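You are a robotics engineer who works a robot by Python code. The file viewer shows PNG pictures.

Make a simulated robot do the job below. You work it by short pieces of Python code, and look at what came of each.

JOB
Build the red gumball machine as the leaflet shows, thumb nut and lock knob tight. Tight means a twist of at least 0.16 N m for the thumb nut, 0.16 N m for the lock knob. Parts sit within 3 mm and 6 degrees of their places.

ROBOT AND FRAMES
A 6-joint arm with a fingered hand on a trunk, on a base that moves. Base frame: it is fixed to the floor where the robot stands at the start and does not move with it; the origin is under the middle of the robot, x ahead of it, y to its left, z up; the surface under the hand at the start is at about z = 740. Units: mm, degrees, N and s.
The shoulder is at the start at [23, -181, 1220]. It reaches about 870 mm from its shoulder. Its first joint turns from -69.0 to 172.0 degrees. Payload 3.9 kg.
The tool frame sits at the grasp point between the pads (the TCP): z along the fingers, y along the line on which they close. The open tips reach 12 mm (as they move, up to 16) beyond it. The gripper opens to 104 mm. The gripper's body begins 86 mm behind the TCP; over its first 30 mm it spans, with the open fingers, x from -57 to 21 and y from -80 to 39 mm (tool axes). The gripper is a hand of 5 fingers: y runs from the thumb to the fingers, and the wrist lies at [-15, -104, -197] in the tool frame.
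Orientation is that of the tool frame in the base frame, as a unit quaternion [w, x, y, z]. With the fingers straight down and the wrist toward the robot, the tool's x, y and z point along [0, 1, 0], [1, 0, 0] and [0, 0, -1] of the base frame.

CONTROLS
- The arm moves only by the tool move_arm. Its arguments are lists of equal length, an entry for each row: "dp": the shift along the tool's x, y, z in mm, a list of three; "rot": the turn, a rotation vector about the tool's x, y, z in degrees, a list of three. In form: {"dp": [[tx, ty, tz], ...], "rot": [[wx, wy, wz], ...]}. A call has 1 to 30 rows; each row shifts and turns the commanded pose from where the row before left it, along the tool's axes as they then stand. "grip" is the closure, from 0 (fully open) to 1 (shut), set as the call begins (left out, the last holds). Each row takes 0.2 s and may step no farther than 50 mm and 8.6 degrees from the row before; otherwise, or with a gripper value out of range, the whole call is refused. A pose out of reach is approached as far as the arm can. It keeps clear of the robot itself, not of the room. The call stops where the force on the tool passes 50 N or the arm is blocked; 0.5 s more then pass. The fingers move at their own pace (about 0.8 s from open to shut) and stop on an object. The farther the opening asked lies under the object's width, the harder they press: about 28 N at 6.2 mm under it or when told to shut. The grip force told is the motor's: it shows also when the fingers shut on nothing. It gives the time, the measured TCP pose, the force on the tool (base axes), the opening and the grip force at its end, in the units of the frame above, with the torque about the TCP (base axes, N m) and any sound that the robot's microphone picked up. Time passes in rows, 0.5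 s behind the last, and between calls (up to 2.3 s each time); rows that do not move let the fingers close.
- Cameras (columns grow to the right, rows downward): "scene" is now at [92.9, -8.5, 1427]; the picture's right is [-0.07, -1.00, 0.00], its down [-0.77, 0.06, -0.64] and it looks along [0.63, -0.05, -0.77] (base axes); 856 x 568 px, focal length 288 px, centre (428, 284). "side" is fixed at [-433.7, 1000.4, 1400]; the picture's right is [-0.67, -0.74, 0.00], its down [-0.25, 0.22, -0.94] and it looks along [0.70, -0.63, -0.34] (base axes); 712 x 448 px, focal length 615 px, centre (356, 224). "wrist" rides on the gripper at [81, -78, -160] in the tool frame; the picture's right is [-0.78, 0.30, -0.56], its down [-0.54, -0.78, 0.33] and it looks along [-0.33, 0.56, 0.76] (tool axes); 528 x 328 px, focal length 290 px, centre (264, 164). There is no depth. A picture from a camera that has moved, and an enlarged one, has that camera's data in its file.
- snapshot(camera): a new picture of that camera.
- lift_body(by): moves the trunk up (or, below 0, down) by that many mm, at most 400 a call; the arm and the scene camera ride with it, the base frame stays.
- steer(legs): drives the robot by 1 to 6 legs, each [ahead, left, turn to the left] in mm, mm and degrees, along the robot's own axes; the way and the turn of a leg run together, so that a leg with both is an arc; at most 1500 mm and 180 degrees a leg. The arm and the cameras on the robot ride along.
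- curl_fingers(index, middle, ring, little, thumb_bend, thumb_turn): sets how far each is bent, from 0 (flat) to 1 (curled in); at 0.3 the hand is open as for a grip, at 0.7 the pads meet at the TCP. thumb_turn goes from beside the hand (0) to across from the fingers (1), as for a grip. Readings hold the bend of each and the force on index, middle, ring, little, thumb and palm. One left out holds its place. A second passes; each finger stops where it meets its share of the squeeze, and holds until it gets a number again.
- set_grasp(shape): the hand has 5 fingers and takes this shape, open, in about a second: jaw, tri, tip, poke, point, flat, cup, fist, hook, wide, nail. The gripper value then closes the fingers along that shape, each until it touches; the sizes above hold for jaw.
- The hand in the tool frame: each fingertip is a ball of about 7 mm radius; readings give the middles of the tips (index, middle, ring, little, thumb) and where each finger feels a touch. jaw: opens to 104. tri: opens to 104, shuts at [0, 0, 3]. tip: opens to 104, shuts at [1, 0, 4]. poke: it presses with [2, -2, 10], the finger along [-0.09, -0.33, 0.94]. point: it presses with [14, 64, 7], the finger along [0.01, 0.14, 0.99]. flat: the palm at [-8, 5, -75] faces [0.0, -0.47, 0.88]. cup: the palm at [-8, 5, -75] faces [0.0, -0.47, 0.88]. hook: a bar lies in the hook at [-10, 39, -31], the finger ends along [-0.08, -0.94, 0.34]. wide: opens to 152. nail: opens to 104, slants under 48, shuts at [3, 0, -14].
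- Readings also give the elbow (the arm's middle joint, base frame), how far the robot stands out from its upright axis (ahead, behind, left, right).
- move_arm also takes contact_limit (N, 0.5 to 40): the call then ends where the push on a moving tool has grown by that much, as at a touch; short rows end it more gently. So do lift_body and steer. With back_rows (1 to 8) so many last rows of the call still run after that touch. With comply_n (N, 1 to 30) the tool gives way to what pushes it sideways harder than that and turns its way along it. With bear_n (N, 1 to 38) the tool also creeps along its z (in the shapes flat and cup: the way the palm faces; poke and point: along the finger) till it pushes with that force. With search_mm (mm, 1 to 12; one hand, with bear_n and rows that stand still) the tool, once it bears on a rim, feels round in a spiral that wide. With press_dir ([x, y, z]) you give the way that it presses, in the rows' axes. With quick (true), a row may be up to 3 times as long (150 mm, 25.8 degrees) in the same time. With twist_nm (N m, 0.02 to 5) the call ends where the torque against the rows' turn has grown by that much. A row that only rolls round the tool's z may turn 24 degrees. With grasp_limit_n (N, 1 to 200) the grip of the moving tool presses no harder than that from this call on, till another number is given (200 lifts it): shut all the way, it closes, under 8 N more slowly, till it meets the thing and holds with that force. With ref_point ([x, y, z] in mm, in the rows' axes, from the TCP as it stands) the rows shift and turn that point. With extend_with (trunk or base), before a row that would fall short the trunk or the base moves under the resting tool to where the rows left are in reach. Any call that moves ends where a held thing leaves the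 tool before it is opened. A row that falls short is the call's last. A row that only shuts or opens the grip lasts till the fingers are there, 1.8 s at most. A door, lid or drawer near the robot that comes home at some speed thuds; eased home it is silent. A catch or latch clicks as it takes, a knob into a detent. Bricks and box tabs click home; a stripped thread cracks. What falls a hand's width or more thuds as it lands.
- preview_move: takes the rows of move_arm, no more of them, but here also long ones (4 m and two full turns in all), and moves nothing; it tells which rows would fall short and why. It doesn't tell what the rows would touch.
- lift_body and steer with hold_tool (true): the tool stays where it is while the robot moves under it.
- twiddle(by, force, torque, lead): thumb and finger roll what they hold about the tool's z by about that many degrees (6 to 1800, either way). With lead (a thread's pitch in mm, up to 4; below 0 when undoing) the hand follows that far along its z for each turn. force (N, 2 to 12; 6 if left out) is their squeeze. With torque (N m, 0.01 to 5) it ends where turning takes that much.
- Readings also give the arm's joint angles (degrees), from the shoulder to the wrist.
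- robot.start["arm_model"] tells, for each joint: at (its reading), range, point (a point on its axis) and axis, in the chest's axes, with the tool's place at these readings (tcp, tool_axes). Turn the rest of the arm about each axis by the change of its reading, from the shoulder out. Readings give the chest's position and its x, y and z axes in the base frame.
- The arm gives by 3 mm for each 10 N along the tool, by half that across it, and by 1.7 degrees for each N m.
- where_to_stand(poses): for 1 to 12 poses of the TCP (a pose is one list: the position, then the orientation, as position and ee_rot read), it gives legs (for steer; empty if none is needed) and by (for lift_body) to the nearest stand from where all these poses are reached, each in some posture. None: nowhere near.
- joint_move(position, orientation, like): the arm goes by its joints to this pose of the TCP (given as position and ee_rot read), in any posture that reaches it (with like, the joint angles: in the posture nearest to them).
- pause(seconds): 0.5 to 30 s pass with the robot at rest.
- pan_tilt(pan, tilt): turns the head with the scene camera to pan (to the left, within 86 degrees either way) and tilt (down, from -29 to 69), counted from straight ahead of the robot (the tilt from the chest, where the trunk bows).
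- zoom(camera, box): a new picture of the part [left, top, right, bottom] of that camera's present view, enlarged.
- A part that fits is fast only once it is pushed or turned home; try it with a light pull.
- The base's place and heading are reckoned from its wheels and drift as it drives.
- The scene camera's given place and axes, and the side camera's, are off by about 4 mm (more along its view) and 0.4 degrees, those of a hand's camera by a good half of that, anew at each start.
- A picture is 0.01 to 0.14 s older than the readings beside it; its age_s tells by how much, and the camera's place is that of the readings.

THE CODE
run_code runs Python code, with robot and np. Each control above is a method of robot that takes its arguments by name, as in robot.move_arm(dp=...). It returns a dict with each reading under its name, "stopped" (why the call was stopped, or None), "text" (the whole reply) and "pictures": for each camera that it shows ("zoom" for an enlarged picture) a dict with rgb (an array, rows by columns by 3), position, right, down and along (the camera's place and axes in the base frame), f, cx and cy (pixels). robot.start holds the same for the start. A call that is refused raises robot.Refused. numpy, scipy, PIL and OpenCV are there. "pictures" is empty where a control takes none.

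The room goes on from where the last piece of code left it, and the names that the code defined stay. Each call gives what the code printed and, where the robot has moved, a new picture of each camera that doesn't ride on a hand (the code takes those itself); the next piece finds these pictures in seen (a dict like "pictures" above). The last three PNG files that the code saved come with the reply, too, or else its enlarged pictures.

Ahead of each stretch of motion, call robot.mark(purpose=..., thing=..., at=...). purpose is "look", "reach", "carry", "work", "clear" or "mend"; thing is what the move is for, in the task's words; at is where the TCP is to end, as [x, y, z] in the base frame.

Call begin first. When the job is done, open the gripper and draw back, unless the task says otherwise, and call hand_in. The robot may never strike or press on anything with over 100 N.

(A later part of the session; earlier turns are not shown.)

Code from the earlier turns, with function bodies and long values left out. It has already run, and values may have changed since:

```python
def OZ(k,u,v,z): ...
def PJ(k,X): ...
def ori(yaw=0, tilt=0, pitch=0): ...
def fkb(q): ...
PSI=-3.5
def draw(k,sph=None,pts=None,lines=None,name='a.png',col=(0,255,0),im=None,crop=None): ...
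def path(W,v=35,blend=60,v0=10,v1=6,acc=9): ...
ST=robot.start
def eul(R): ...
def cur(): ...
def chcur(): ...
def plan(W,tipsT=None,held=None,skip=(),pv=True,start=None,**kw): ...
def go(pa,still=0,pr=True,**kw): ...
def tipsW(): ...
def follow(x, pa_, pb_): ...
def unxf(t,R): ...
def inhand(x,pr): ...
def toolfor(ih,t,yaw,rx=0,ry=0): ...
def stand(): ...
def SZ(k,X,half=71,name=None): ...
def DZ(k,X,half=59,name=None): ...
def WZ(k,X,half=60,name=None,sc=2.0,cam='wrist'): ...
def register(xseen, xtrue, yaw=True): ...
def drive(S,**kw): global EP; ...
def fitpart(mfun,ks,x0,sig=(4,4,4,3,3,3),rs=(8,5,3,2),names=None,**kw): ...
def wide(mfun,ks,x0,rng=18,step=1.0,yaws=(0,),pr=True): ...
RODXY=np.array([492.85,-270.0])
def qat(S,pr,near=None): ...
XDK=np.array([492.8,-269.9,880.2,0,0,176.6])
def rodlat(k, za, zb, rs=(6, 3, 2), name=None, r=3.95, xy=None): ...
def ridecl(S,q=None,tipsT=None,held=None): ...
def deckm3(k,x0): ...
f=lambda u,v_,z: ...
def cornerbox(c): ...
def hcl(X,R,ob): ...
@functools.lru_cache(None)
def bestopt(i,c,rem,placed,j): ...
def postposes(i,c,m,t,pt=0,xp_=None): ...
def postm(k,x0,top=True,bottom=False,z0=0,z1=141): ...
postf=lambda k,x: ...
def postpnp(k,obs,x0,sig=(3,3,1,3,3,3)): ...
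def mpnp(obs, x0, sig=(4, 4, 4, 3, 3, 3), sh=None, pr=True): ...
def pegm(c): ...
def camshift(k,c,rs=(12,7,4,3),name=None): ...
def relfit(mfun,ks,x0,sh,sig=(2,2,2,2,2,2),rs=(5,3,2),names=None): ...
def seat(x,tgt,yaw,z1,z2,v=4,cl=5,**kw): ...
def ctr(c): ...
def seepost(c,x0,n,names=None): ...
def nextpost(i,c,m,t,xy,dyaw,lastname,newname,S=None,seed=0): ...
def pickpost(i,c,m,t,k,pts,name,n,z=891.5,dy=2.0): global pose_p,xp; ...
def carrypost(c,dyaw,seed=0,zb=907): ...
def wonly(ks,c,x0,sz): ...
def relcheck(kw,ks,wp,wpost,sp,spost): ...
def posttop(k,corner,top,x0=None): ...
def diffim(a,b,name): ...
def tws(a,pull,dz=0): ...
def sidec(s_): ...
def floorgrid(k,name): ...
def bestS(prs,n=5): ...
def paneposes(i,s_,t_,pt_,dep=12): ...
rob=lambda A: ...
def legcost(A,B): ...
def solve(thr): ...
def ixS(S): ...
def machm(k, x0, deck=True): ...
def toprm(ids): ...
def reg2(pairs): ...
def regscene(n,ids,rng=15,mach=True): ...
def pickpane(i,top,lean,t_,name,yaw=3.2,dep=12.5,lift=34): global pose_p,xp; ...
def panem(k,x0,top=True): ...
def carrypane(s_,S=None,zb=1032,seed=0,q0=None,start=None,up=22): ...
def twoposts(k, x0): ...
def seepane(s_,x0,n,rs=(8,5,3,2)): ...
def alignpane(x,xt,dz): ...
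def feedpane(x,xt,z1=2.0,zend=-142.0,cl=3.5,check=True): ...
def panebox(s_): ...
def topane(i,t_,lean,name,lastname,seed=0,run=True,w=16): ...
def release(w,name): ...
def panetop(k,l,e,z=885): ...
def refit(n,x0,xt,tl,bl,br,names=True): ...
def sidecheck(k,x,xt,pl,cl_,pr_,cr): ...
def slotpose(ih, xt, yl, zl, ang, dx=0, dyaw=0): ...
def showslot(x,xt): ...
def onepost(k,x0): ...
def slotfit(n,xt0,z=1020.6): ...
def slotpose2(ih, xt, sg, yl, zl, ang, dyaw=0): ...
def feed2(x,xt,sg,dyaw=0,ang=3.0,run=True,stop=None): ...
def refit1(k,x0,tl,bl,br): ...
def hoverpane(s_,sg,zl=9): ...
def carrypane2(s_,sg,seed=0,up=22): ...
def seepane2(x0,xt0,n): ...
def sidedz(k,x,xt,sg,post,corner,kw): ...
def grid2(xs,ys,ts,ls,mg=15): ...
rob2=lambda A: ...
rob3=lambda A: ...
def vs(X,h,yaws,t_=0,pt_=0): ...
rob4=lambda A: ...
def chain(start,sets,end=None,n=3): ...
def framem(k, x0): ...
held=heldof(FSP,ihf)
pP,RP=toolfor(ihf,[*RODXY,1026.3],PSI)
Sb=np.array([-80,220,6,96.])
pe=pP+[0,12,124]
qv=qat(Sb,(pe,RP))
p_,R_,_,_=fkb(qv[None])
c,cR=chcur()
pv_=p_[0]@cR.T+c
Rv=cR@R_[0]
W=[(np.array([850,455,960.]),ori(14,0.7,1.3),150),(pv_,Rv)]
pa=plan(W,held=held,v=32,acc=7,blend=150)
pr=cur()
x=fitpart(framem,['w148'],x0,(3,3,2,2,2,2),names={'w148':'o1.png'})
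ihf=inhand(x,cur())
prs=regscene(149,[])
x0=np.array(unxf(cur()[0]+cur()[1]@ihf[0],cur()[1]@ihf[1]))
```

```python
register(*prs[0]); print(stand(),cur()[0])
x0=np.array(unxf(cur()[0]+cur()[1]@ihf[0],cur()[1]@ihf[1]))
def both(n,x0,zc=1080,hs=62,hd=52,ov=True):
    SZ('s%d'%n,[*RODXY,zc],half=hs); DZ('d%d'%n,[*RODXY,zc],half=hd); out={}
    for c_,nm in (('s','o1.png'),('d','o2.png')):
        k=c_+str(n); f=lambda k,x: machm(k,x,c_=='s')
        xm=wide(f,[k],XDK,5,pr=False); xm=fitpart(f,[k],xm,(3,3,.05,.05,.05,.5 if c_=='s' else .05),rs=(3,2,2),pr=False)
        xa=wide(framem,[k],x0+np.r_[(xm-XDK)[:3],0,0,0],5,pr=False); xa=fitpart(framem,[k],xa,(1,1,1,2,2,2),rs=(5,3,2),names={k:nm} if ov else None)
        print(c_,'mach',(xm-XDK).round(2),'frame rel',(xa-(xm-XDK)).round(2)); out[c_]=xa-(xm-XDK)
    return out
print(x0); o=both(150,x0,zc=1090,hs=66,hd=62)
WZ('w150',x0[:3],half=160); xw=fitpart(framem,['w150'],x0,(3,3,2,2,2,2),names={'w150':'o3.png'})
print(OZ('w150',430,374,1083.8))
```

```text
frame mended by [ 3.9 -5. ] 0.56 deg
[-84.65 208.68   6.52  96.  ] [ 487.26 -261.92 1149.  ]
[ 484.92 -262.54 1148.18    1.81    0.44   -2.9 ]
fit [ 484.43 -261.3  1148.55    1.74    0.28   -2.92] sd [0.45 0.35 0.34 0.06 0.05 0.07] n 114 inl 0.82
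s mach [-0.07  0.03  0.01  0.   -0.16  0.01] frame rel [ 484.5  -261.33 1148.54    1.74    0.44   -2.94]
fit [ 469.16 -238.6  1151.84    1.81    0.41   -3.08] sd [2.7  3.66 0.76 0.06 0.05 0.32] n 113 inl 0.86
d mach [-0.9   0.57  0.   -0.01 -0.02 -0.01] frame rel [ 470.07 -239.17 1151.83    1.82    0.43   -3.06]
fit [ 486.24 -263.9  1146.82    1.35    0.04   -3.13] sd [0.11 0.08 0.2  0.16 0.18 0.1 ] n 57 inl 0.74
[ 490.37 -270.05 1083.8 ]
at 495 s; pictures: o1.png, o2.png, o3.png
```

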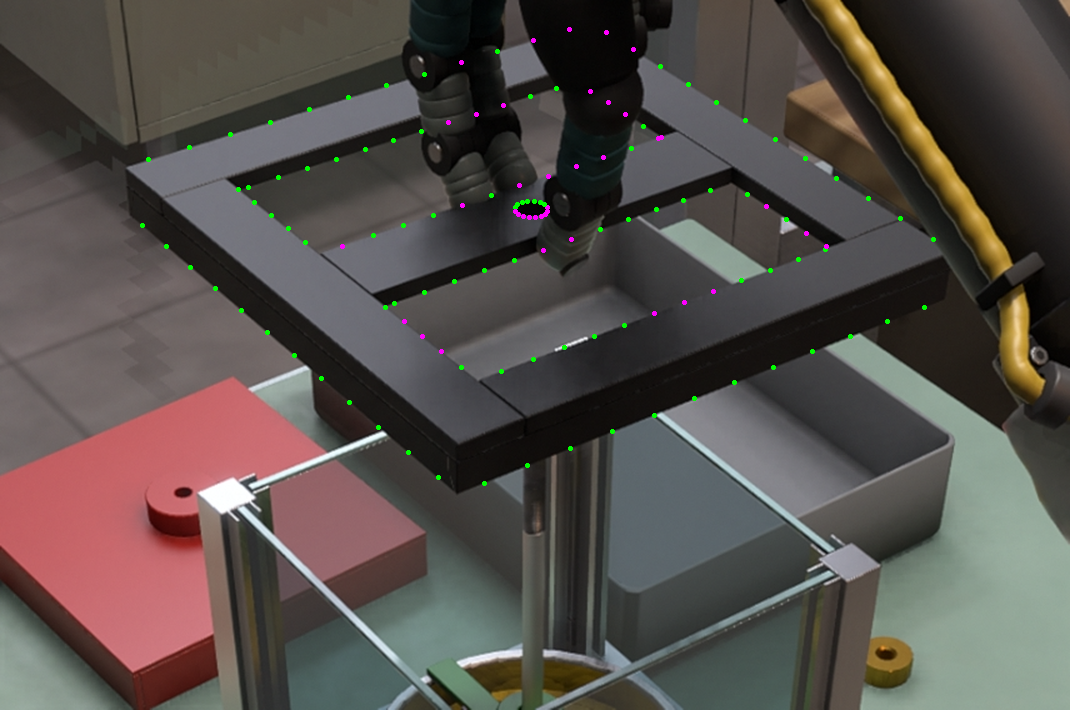

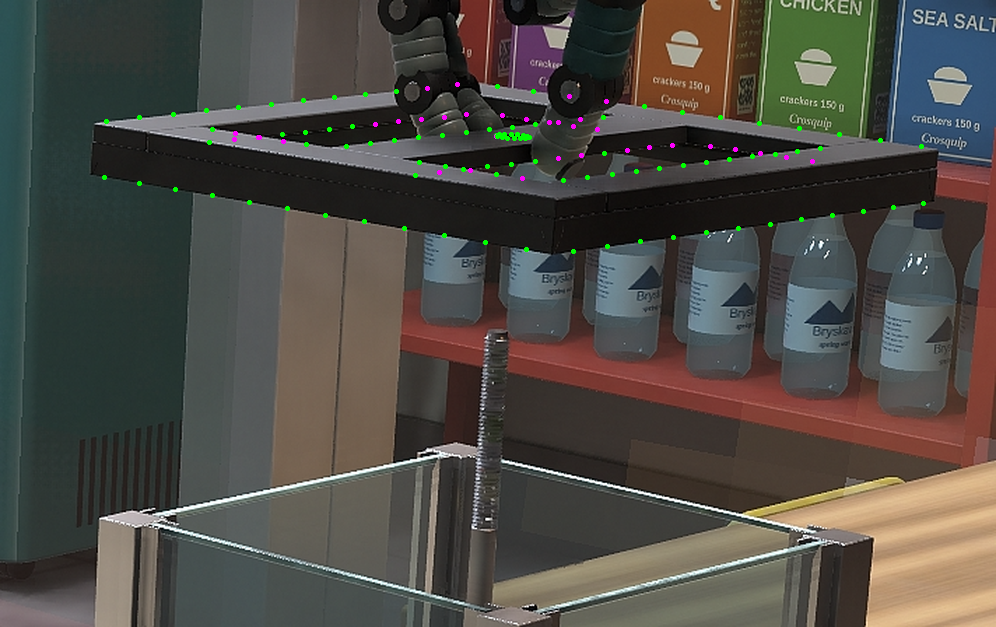

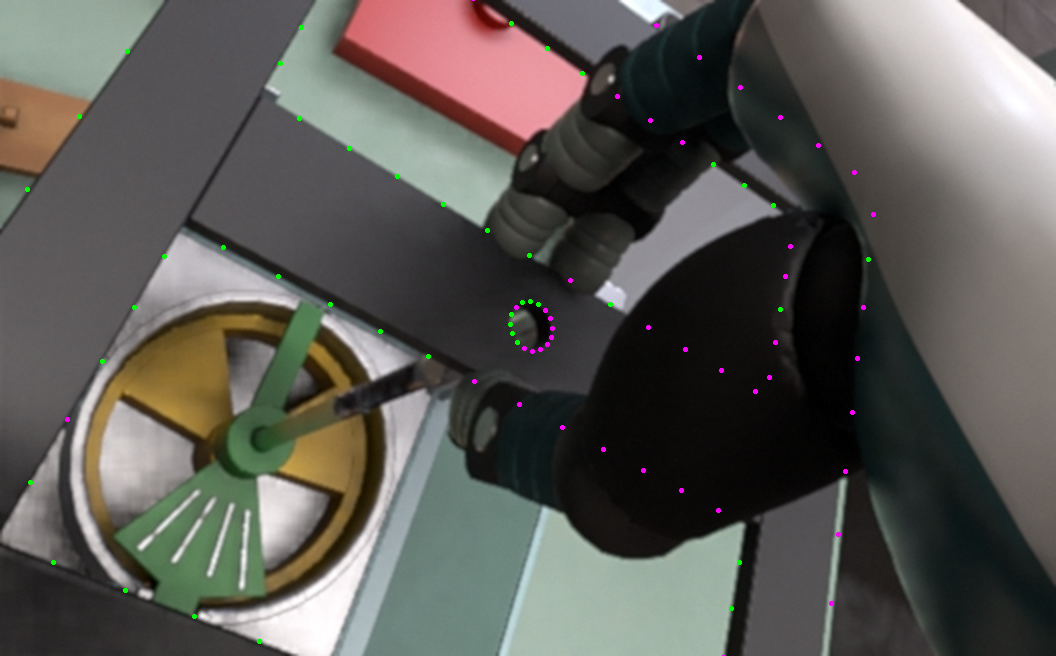

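```python
WZ('w151',[*RODXY,1050],half=50,name='a.png')
DZ('d151',[*RODXY,1085],half=34,name='b.png')
xa=fitpart(framem,['d150'],np.r_[485-0.9,-263+0.6,1148.2,1.8,.43,-3],(.3,.3,2,.1,.1,.2),rs=(5,3,2)); 
print(PJ('w151',[*RODXY,1083.8]),PJ('w151',[*RODXY,1021]),PJ('d151',[*RODXY,1083.8]),PJ('d151',[*RODXY,1021]))
```

```text
fit [ 484.03 -258.59 1147.76    1.62    0.23   -3.01] sd [0.33 0.59 0.11 0.05 0.05 0.18] n 113 inl 0.72
[[691.83 257.55]] [[410.7  377.84]] [[497.52 320.91]] [[473.19 675.82]]
at 495 s; pictures: a.png, b.png
```

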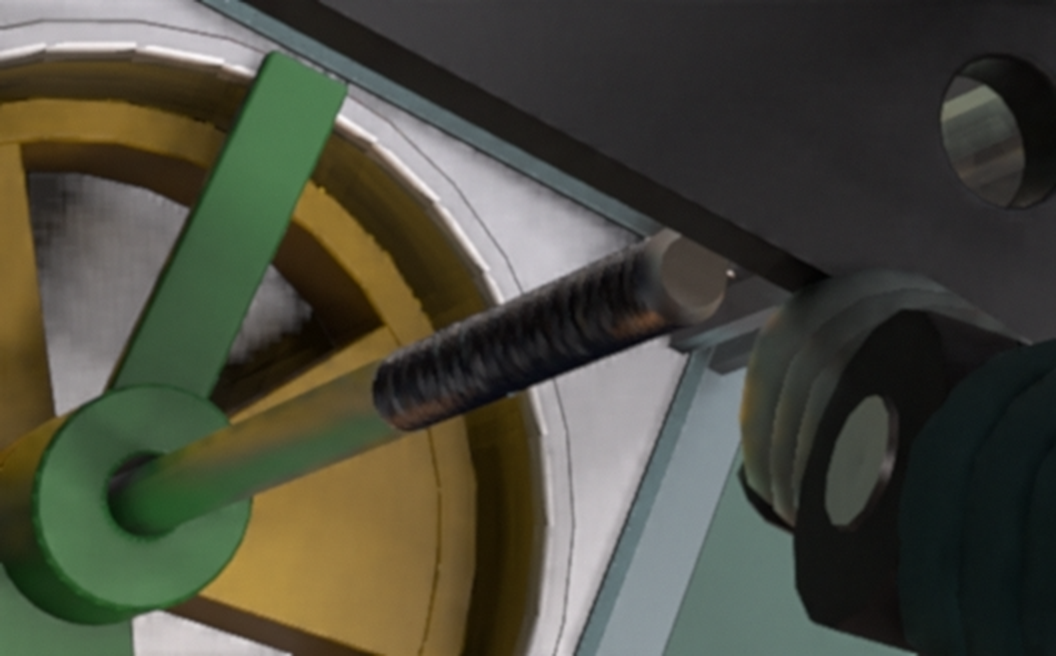

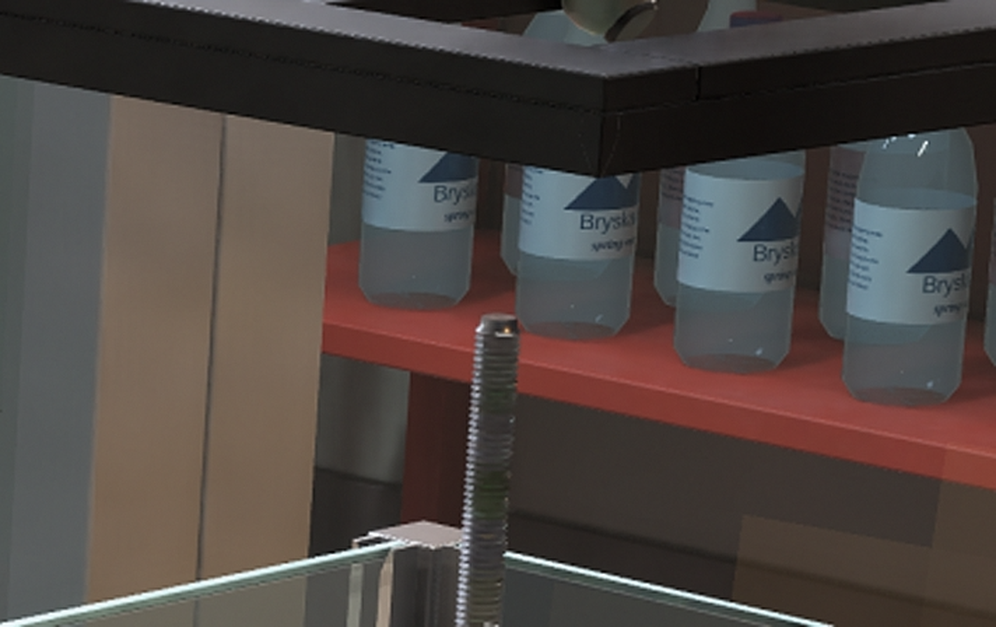

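```python
tip=OZ('w151',694,275,1083.8); hole=OZ('w151',1002,131,1146.6); te=OZ('w151',402,393,1021); hub=OZ('w151',141,492,936); print(tip,hole,te,hub)
x=np.r_[hole,1.7,0.35,-3.0]
ihf=inhand(x,cur()); p1,R1=toolfor(ihf,[*tip[:2],1095.2],PSI); print(p1-cur()[0],eul(R1))
pr=cur(); r=go(path([pr,(p1+[0,0,16],R1,12),(p1,R1)],v=14,v0=6,v1=3,acc=4))
x0=follow(x,pr,cur()); print(x0)
o=both(152,x0,zc=1060,hs=60,hd=58)
WZ('w152',[*RODXY,1060],half=55,name='a.png')
```

```text
[ 491.61 -270.64 1083.8 ] [ 486.31 -263.53 1146.6 ] [ 491.21 -269.71 1021.  ] [ 492.23 -269.14  936.  ]
[  5.3   -7.05 -51.44] [-4.84  0.56  1.27]
t 497.7 p [ 492.  -269.  1096.5] ytp [-4.8  0.4  1.4] F [0.3, -0.3, -2.1] M [-0.01, -0.03, 0.02] w 19.9 ff [10.1, 4.7, 0.0, 0.0, 14.8, 0.0]  
[ 491.03 -270.72 1094.15   -0.17   -0.16   -3.43]
fit [ 485.03 -265.26 1099.77    2.51   -0.08   -2.06] sd [0.67 0.46 0.57 0.09 0.08 0.1 ] n 92 inl 0.79
s mach [-0.53  0.52  0.    0.17 -0.04  0.05] frame rel [ 485.56 -265.77 1099.77    2.34   -0.04   -2.11]
fit [ 489.49 -266.06 1094.44   -0.44    0.03   -2.85] sd [0.65 0.84 0.21 0.05 0.08 0.33] n 59 inl 0.66
d mach [-0.86  0.64  0.01  0.02 -0.01  0.  ] frame rel [ 490.35 -266.69 1094.44   -0.46    0.04   -2.85]
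at 498 s; pictures: scene, side, o1.png, o2.png, a.png
```

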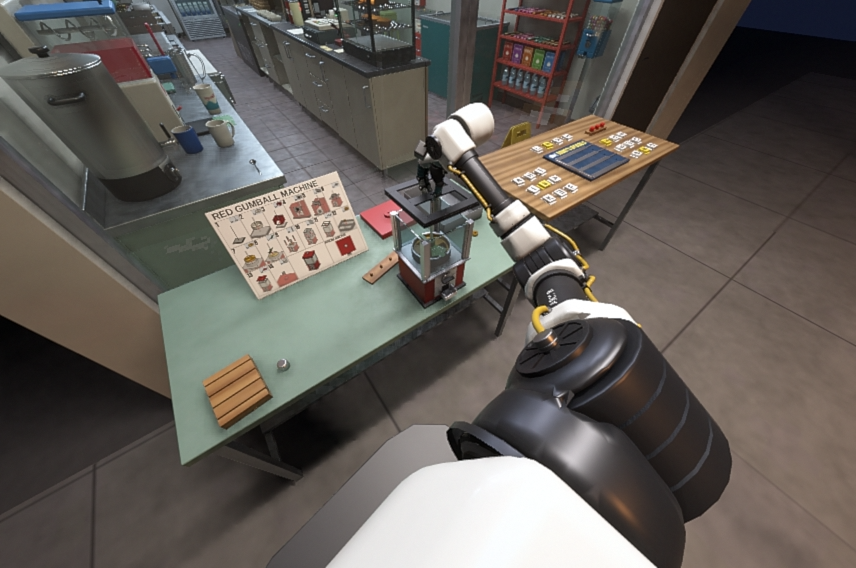

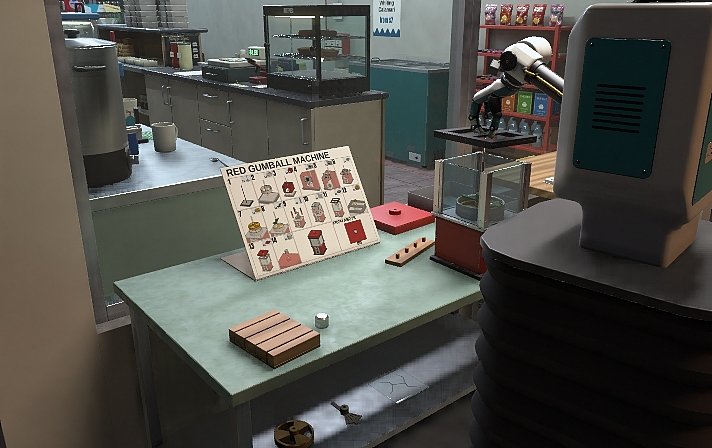

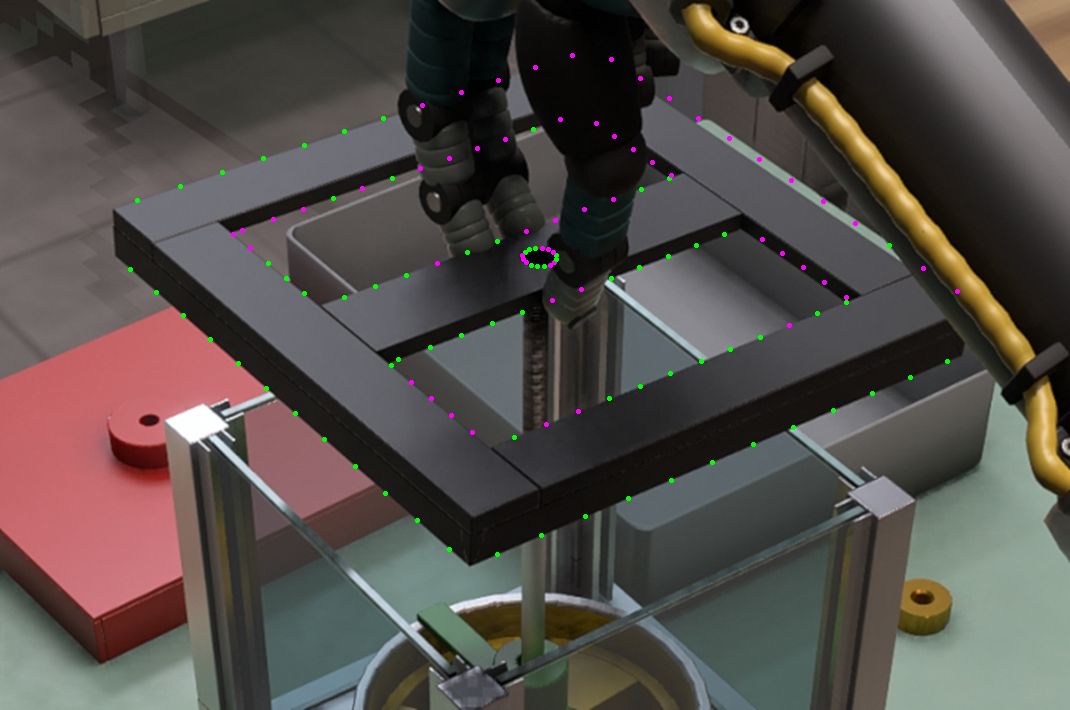

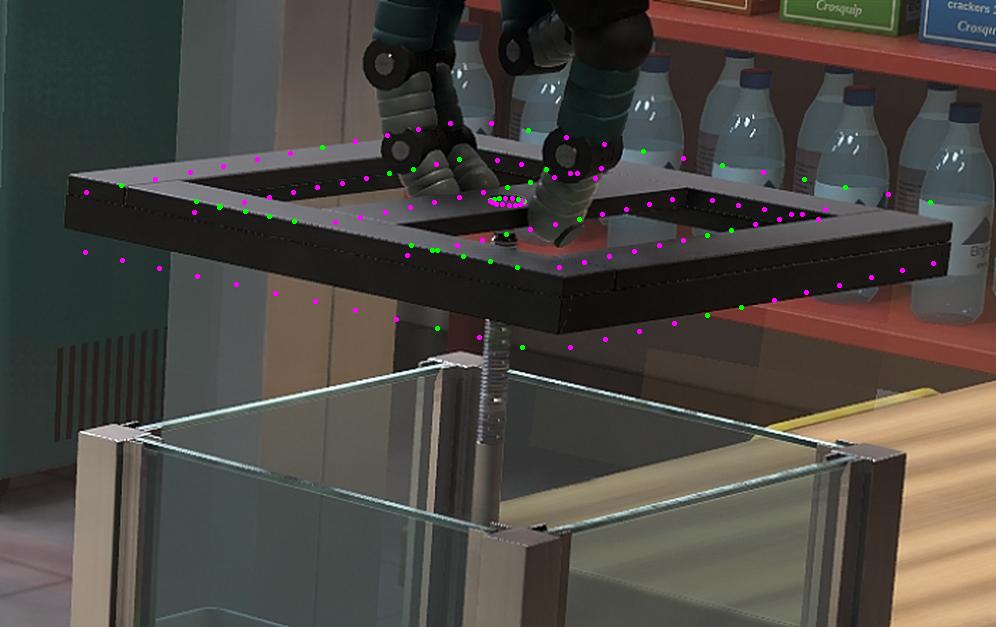

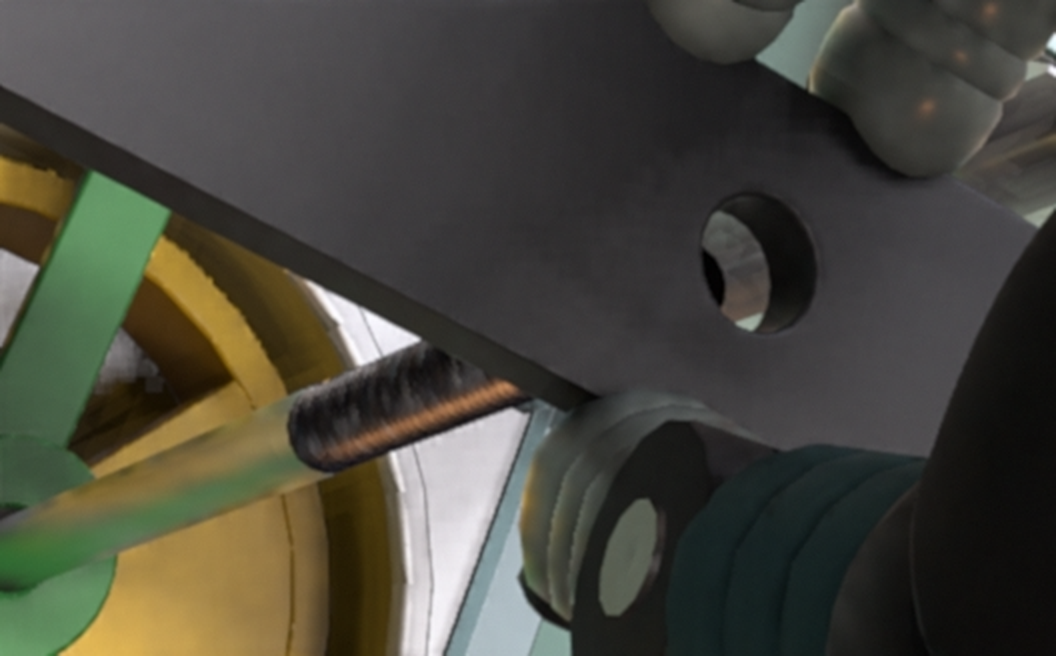

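```python
print(ST['touch'],np.round(ST['fingertips'],1).tolist()); print(tipsW().round(1))
obs=[('d152',[91,91,0],(69,175)),('d152',[91,91,-15.3],(65,225)),('d152',[-91,91,0],(563,279)),('d152',[-91,91,-15.3],(560,334)),('d152',[-91,-91,0],(951,225)),('d152',[-91,-91,-15.3],(947,274)),
('s152',[91,91,0],(113,211)),('s152',[-91,91,0],(470,517)),('s152',[-91,91,-15.3],(470,565)),('s152',[0,0,0],(540,257)),('w152',[0,0,0],(760,263))]
xb=mpnp(obs,x0,sig=(4,4,4,6,6,4),sh={'d':np.array([-.86,.64,0]),'s':np.array([-.3,.3,0])})
xs_=fitpart(framem,['s152'],xb,(1,1,1,2,2,2),rs=(4,3,2),names={'s152':'o1.png'})
xd_=fitpart(framem,['d152'],xb+[-8,11,1.5,0,0,0],(4,4,2,2,2,2),rs=(4,3,2),names={'d152':'o2.png'})
WZ('w153',xb[:3],half=160); xw=fitpart(framem,['w153'],xb,(3,3,2,1,1,1),rs=(6,4,3,2),names={'w153':'o3.png'})
```

```text
[[8.6, 12.6, 3.6], [-8.5, 13.2, 3.3], None, None, [0.3, -15.7, 2.7]] [[9.8, 16.0, 4.0], [-8.3, 17.1, 3.5], [-25.0, -5.1, -65.3], [-36.8, -5.9, -70.8], [-0.4, -20.6, 3.1]]
[[ 508.8 -260.6 1093. ]
 [ 508.4 -278.7 1093.4]
 [ 483.1 -293.8 1161.5]
 [ 481.2 -305.6 1166.9]
 [ 471.5 -267.7 1092.9]]
pnp [ 491.35 -270.25 1094.57    2.82   -0.55   -2.06] res [  3.   0.   3.   2.   2.  -1.  -1.   0.   7.  -1.   4.   2.   2.  -3.   1.   1.  -1.  -0.  -1.   1.  -1. -10.]
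fit [ 488.72 -267.23 1096.72    2.9    -0.52   -1.66] sd [0.62 0.46 0.52 0.07 0.07 0.07] n 107 inl 0.82
fit [ 476.29 -248.15 1099.72    2.93   -0.39   -1.63] sd [2.18 2.97 0.73 0.05 0.05 0.24] n 107 inl 0.85
fit [ 490.52 -270.39 1094.61    3.07   -0.94   -1.82] sd [0.15 0.09 0.24 0.17 0.19 0.14] n 53 inl 0.79
at 498 s; pictures: o1.png, o2.png, o3.png
```

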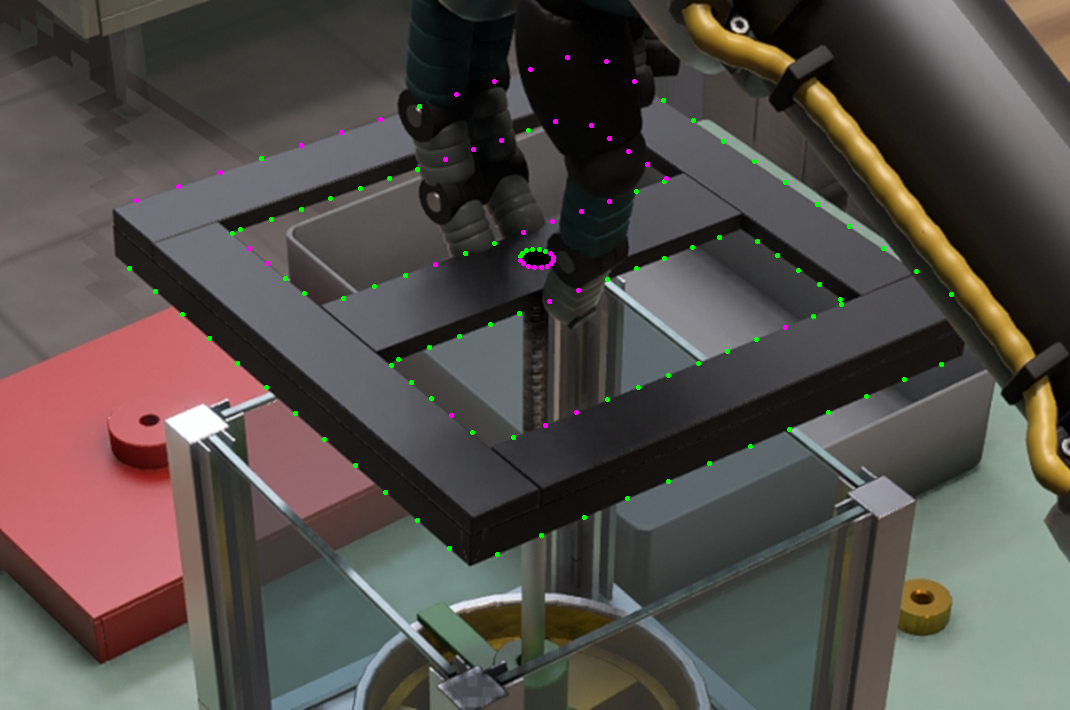

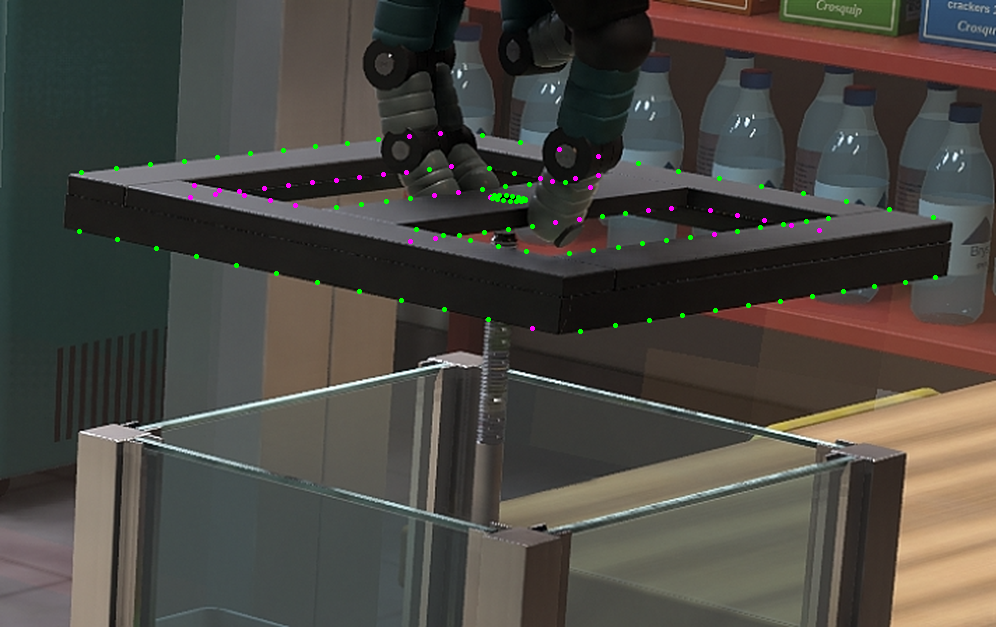

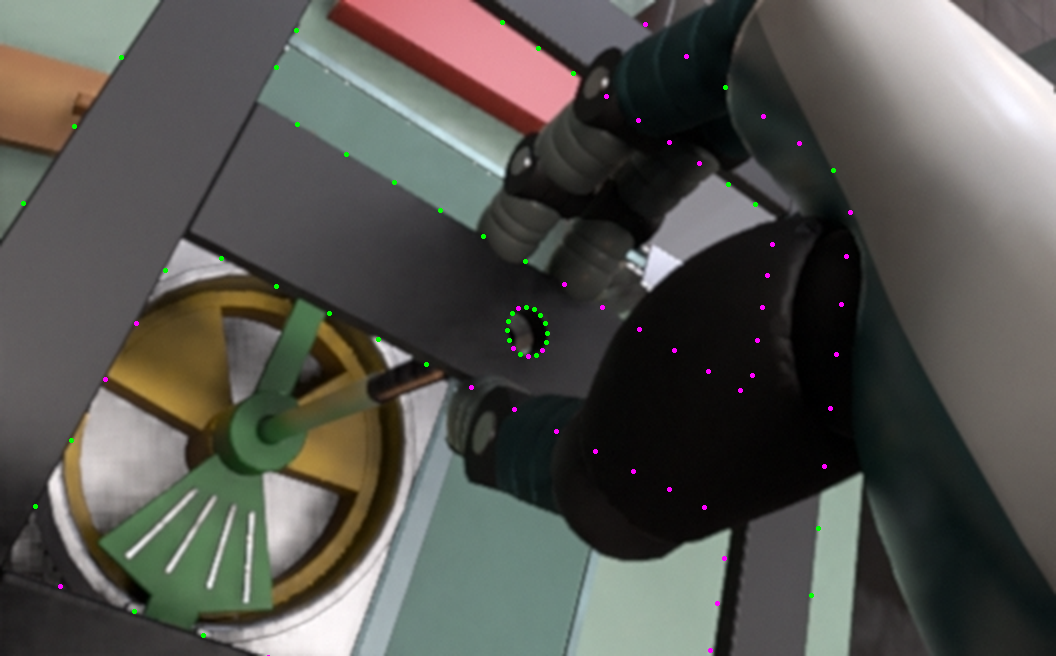

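```python
WZ('w154',[*RODXY,1086],half=22)
for k in ('w151','w152'):
    print(k,rodlat(k,1025,1065 if k=='w151' else 1052,rs=(10,5,3)))
print(OZ('w152',318,430,1021))
hole=OZ('w152',760,263,1094.6); print(hole)
th=np.linspace(0,2*np.pi,40)
rp=np.array([491.6,-270.6])
L=[np.c_[rp[0]+r*np.cos(th),rp[1]+r*np.sin(th),np.full(40,z)] for r,z in ((3.1,1083.8),(3.95,1082.5))]
L+=[np.c_[hole[0]+5*np.cos(th),hole[1]+5*np.sin(th),np.full(40,z)] for z in (1094.6,1089.2)]
draw('w154',lines=L,name='a.png')
L=[np.c_[rp[0]+r*np.cos(th),rp[1]+r*np.sin(th),np.full(40,z)] for r,z in ((3.1,1083.8),(3.95,1082.5),(3.95,1021))]
draw('w151',lines=L,name='b.png'); draw('w152',lines=L,name='c.png')
```

```text
w151 (array([0.73, 0.68]), array([ 492.1, -270.7]), np.float64(3.912909068711895))
w152 (array([0.74, 0.67]), array([ 491.76, -270.99]), np.float64(3.890486012105733))
[ 491.18 -270.05 1021.  ]
[ 490.7  -270.49 1094.6 ]
at 498 s; pictures: a.png, b.png, c.png
```

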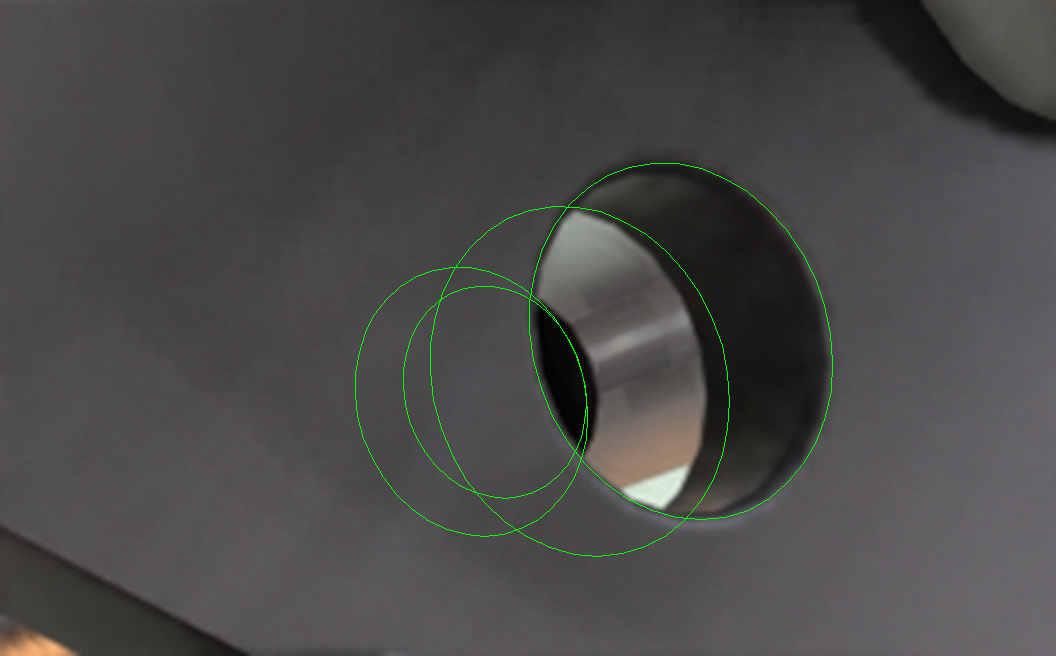

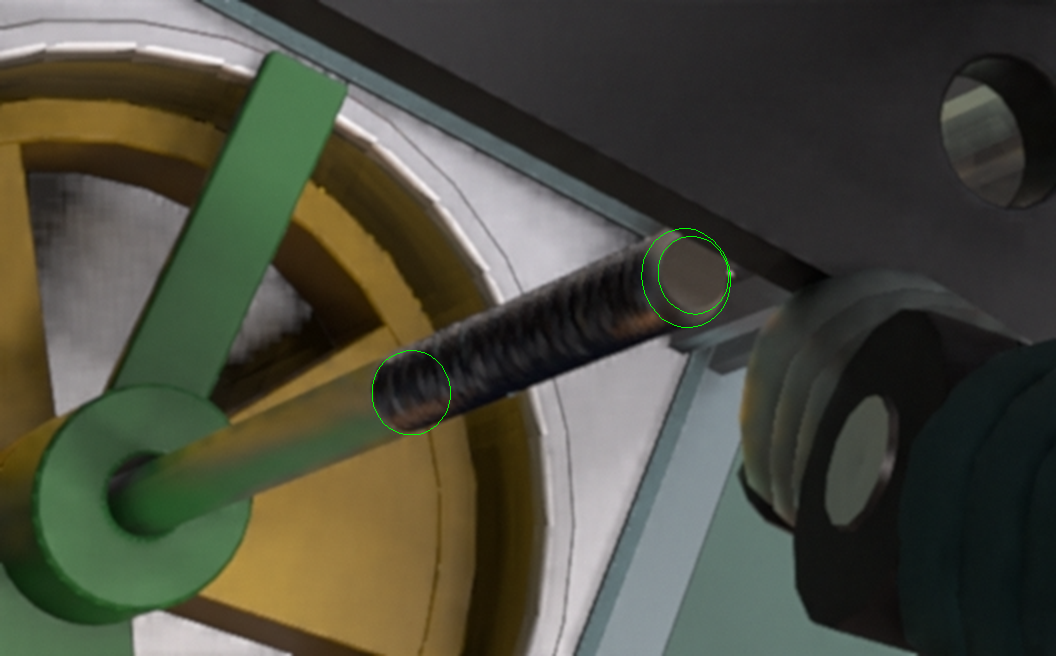

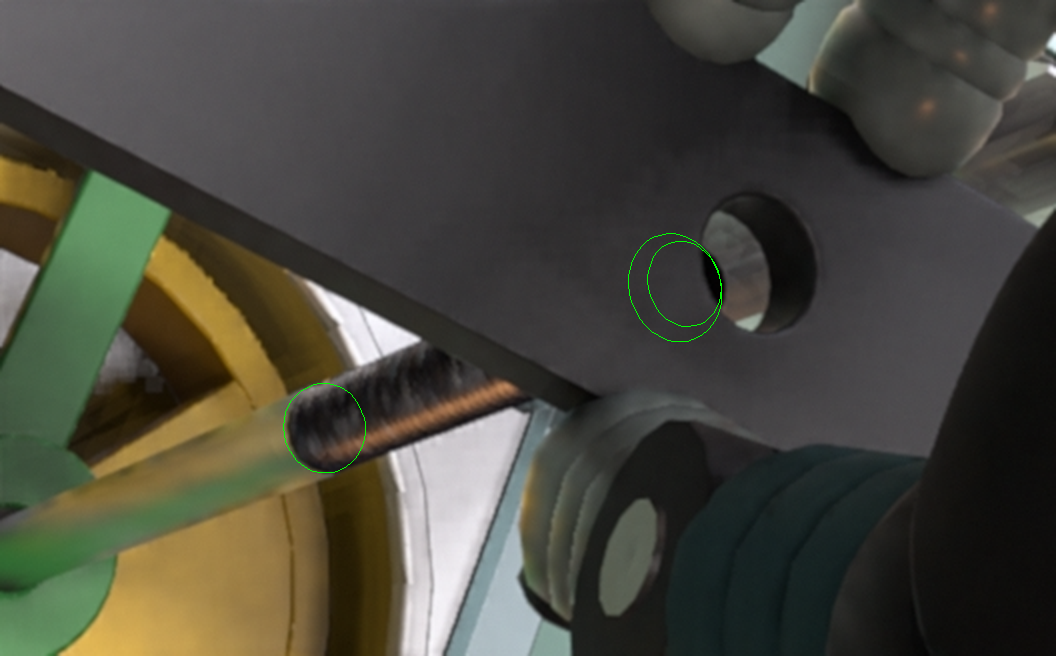

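```python
x=np.r_[490.55,-270.35,1094.6,2.9,-0.5,-1.7]
x0=seat(x,[491.8,-270.9],PSI,1091.5,1062,v=5,cl=3,grasp_limit_n=11)
print(ST['touch'])
WZ('w155',x0[:3],half=160); xw=fitpart(framem,['w155'],x0,(3,3,2,2,2,2),rs=(10,6,4,3,2),names={'w155':'o3.png'})
SZ('s155',[*RODXY,1040],half=58,name='a.png'); DZ('d155',[*RODXY,1050],half=56,name='b.png')
```

```text
shift [ 1.3 -0.5 -3.2]
t 500.3 p [ 493.9 -268.9 1065.1] ytp [-6.4 -2.5  1. ] F [0.1, -0.8, -1.7] M [0.02, 0.01, 0.01] w 21.8 ff [6.7, 2.8, 0.1, 0.0, 9.6, 0.0]  
Traceback (most recent call last):
  File "code355", line 2, in <module>
    x0=seat(x,[491.8,-270.9],PSI,1091.5,1062,v=5,cl=3,grasp_limit_n=11)
  File "code191", line 3, in seat
    pr=cur(); r=go(path([pr,(p1,R1,1),(p2,R1)],v=v,v0=3,v1=3,acc=2),contact_limit=cl,**kw); x0=follow(x,pr,cur()); print('now',mf(x0[:3]),x0[3:]); return x0
                                                                                                                               ~~^^^^^^^^
  File "code59", line 4, in mf
    def mf(X): return (np.array(X)-np.r_[M,0])@Rz(PSI)
                                   ~~~~~^^^^^
ValueError: all the input arrays must have same number of dimensions, but the array at index 0 has 4 dimension(s) and the array at index 1 has 1 dimension(s)
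at 500 s; pictures: scene, side
```

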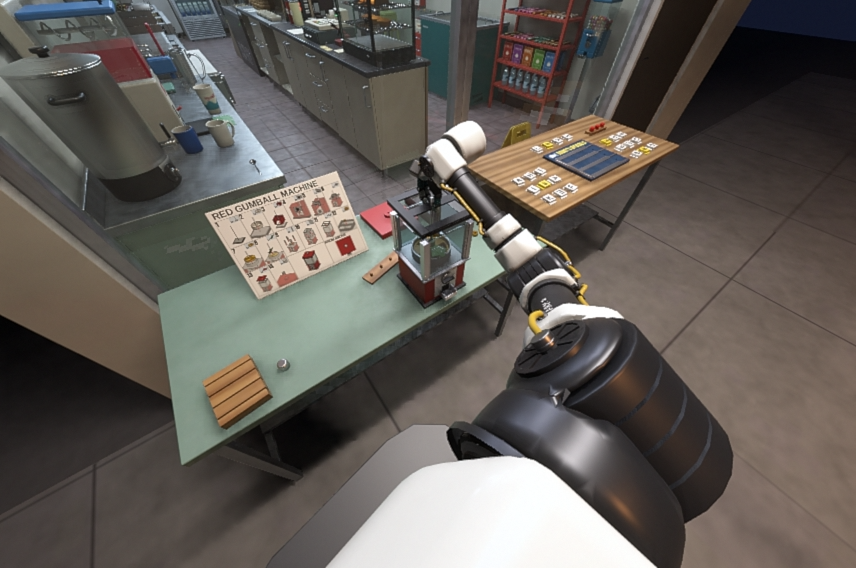

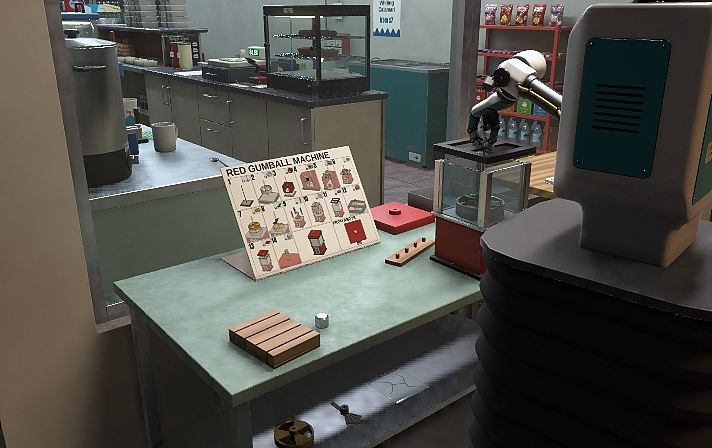

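```python
M=np.array([492.84,-270.03])
x0=np.r_[492,-270.7,1062.5,0,0,PSI]
print(ST['touch'])
WZ('w155',x0[:3],half=160); xw=fitpart(framem,['w155'],x0,(3,3,2,2,2,2),rs=(10,6,4,3,2),names={'w155':'o3.png'})
SZ('s155',[*RODXY,1040],half=58); DZ('d155',[*RODXY,1050],half=56)
xs_=fitpart(framem,['s155'],xw+[-1.5,2.5,2,0,0,0],(1,1,1,2,2,2),rs=(8,5,3,2),names={'s155':'o1.png'})
xd_=fitpart(framem,['d155'],xw+[-14,22,5,0,0,0],(4,4,2,2,2,2),rs=(8,5,3,2),names={'d155':'o2.png'})
```

```text
[[9.6, 12.5, 3.8], [-8.9, 11.7, 4.0], None, None, [1.0, -16.2, 2.6]]
fit [ 491.98 -269.69 1062.59   -0.26   -0.65   -4.93] sd [0.11 0.09 0.22 0.15 0.19 0.1 ] n 44 inl 0.77
fit [ 488.86 -268.05 1065.57   -0.53   -0.36   -4.98] sd [0.48 0.37 0.44 0.07 0.06 0.06] n 97 inl 0.81
fit [ 479.86 -253.14 1067.43   -0.49   -0.22   -5.08] sd [1.71 2.33 0.64 0.05 0.05 0.18] n 110 inl 0.79
at 500 s; pictures: o3.png, o1.png, o2.png
```

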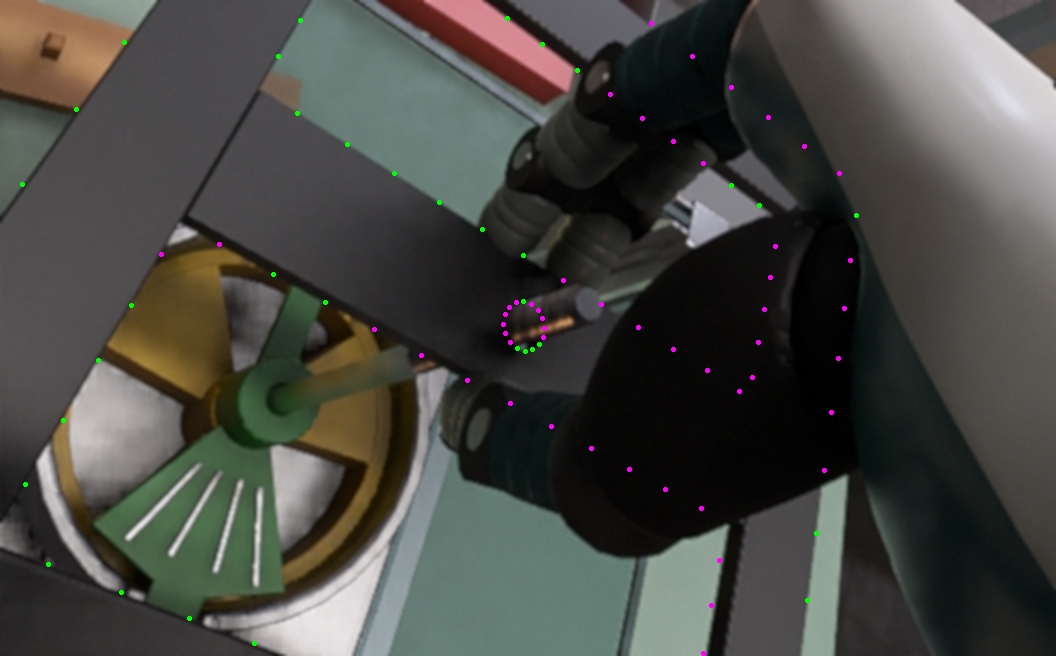

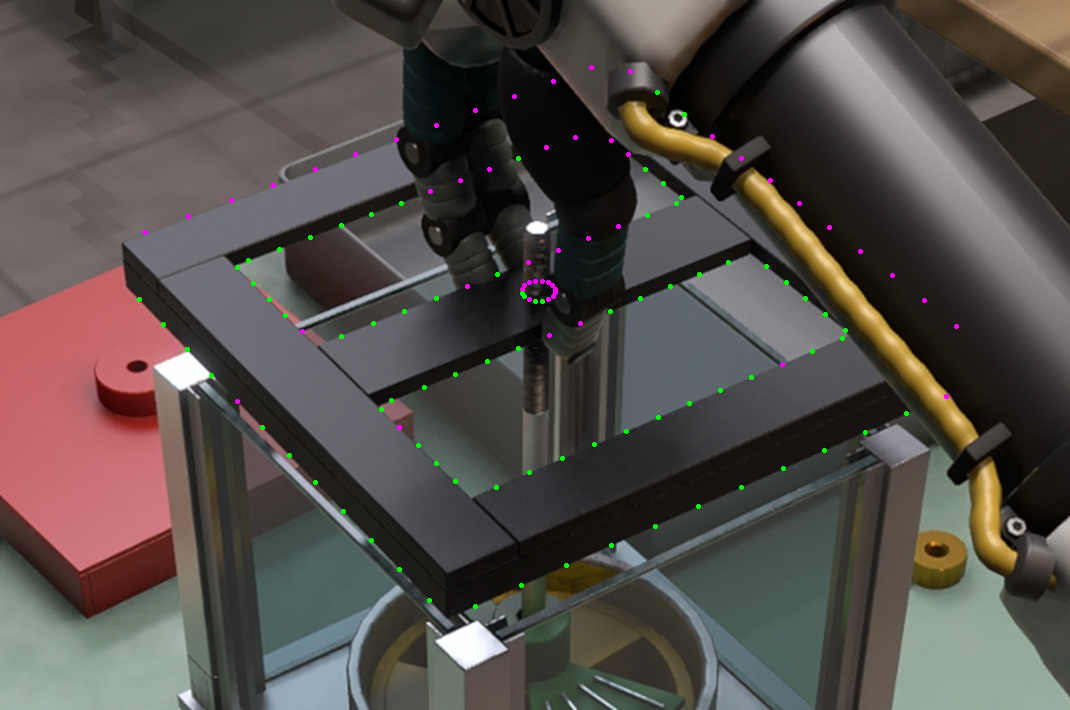

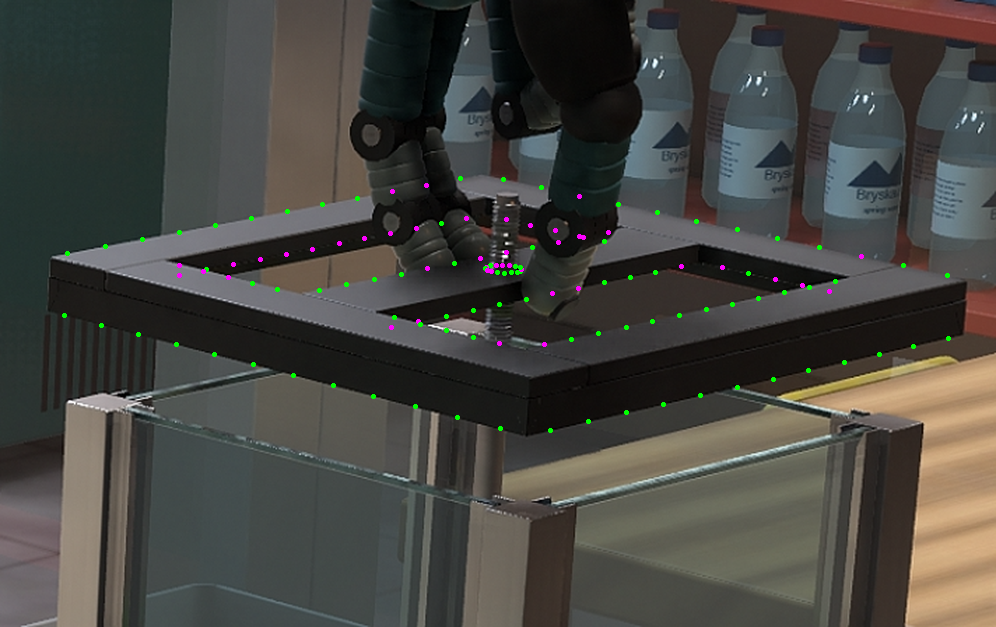

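```python
x=np.r_[491.98,-269.9,1062.8,-0.48,-0.33,-4.98]
x0=seat(x,[491.8,-270.6],-3.45,1050,1023.5,v=5,cl=3)
print(ST['touch'])
WZ('w156',x0[:3],half=160); xw=fitpart(framem,['w156'],x0,(3,3,2,2,2,2),rs=(10,6,4,3,2),names={'w156':'o3.png'})
SZ('s156',[*RODXY,1020],half=58); DZ('d156',[*RODXY,1030],half=56)
xs_=fitpart(framem,['s156'],xw+[-2.5,2.0,2.5,0,0,0],(1,1,1,2,2,2),rs=(8,5,3,2),names={'s156':'o1.png'})
xd_=fitpart(framem,['d156'],xw+[-12,17,5,0,0,0],(4,4,2,2,2,2),rs=(8,5,3,2),names={'d156':'o2.png'})
```

```text
shift [ -0.2  -0.7 -12.8]
t 502.9 p [ 491.9 -269.9 1028.3] ytp [-5.1 -2.1  0.4] F [-0.1, 0.6, -0.3] M [0.03, -0.01, -0.03] w 21.4 ff [7.1, 3.0, 0.1, 0.0, 9.8, 0.0] STOP:stopped in row 9: the force on the tool changed by as much as was asked; the commanded pose now lies on the ro 
now [  -2.78   -1.1  1026.01] [ 0.02  0.16 -3.61]
[[9.7, 11.8, 4.4], [-9.4, 12.0, 4.5], None, None, [-0.5, -16.1, 3.0]]
fit [ 491.06 -271.48 1026.65    0.2    -0.22   -3.14] sd [0.13 0.1  0.23 0.2  0.23 0.14] n 53 inl 0.68
fit [ 488.89 -268.65 1029.59    0.02   -0.03   -3.27] sd [0.45 0.36 0.44 0.08 0.07 0.07] n 93 inl 0.91
fit [ 480.47 -255.21 1031.5     0.09    0.07   -3.34] sd [1.4  1.91 0.58 0.05 0.04 0.14] n 113 inl 0.88
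at 503 s; pictures: scene, side, o3.png, o1.png, o2.png
```

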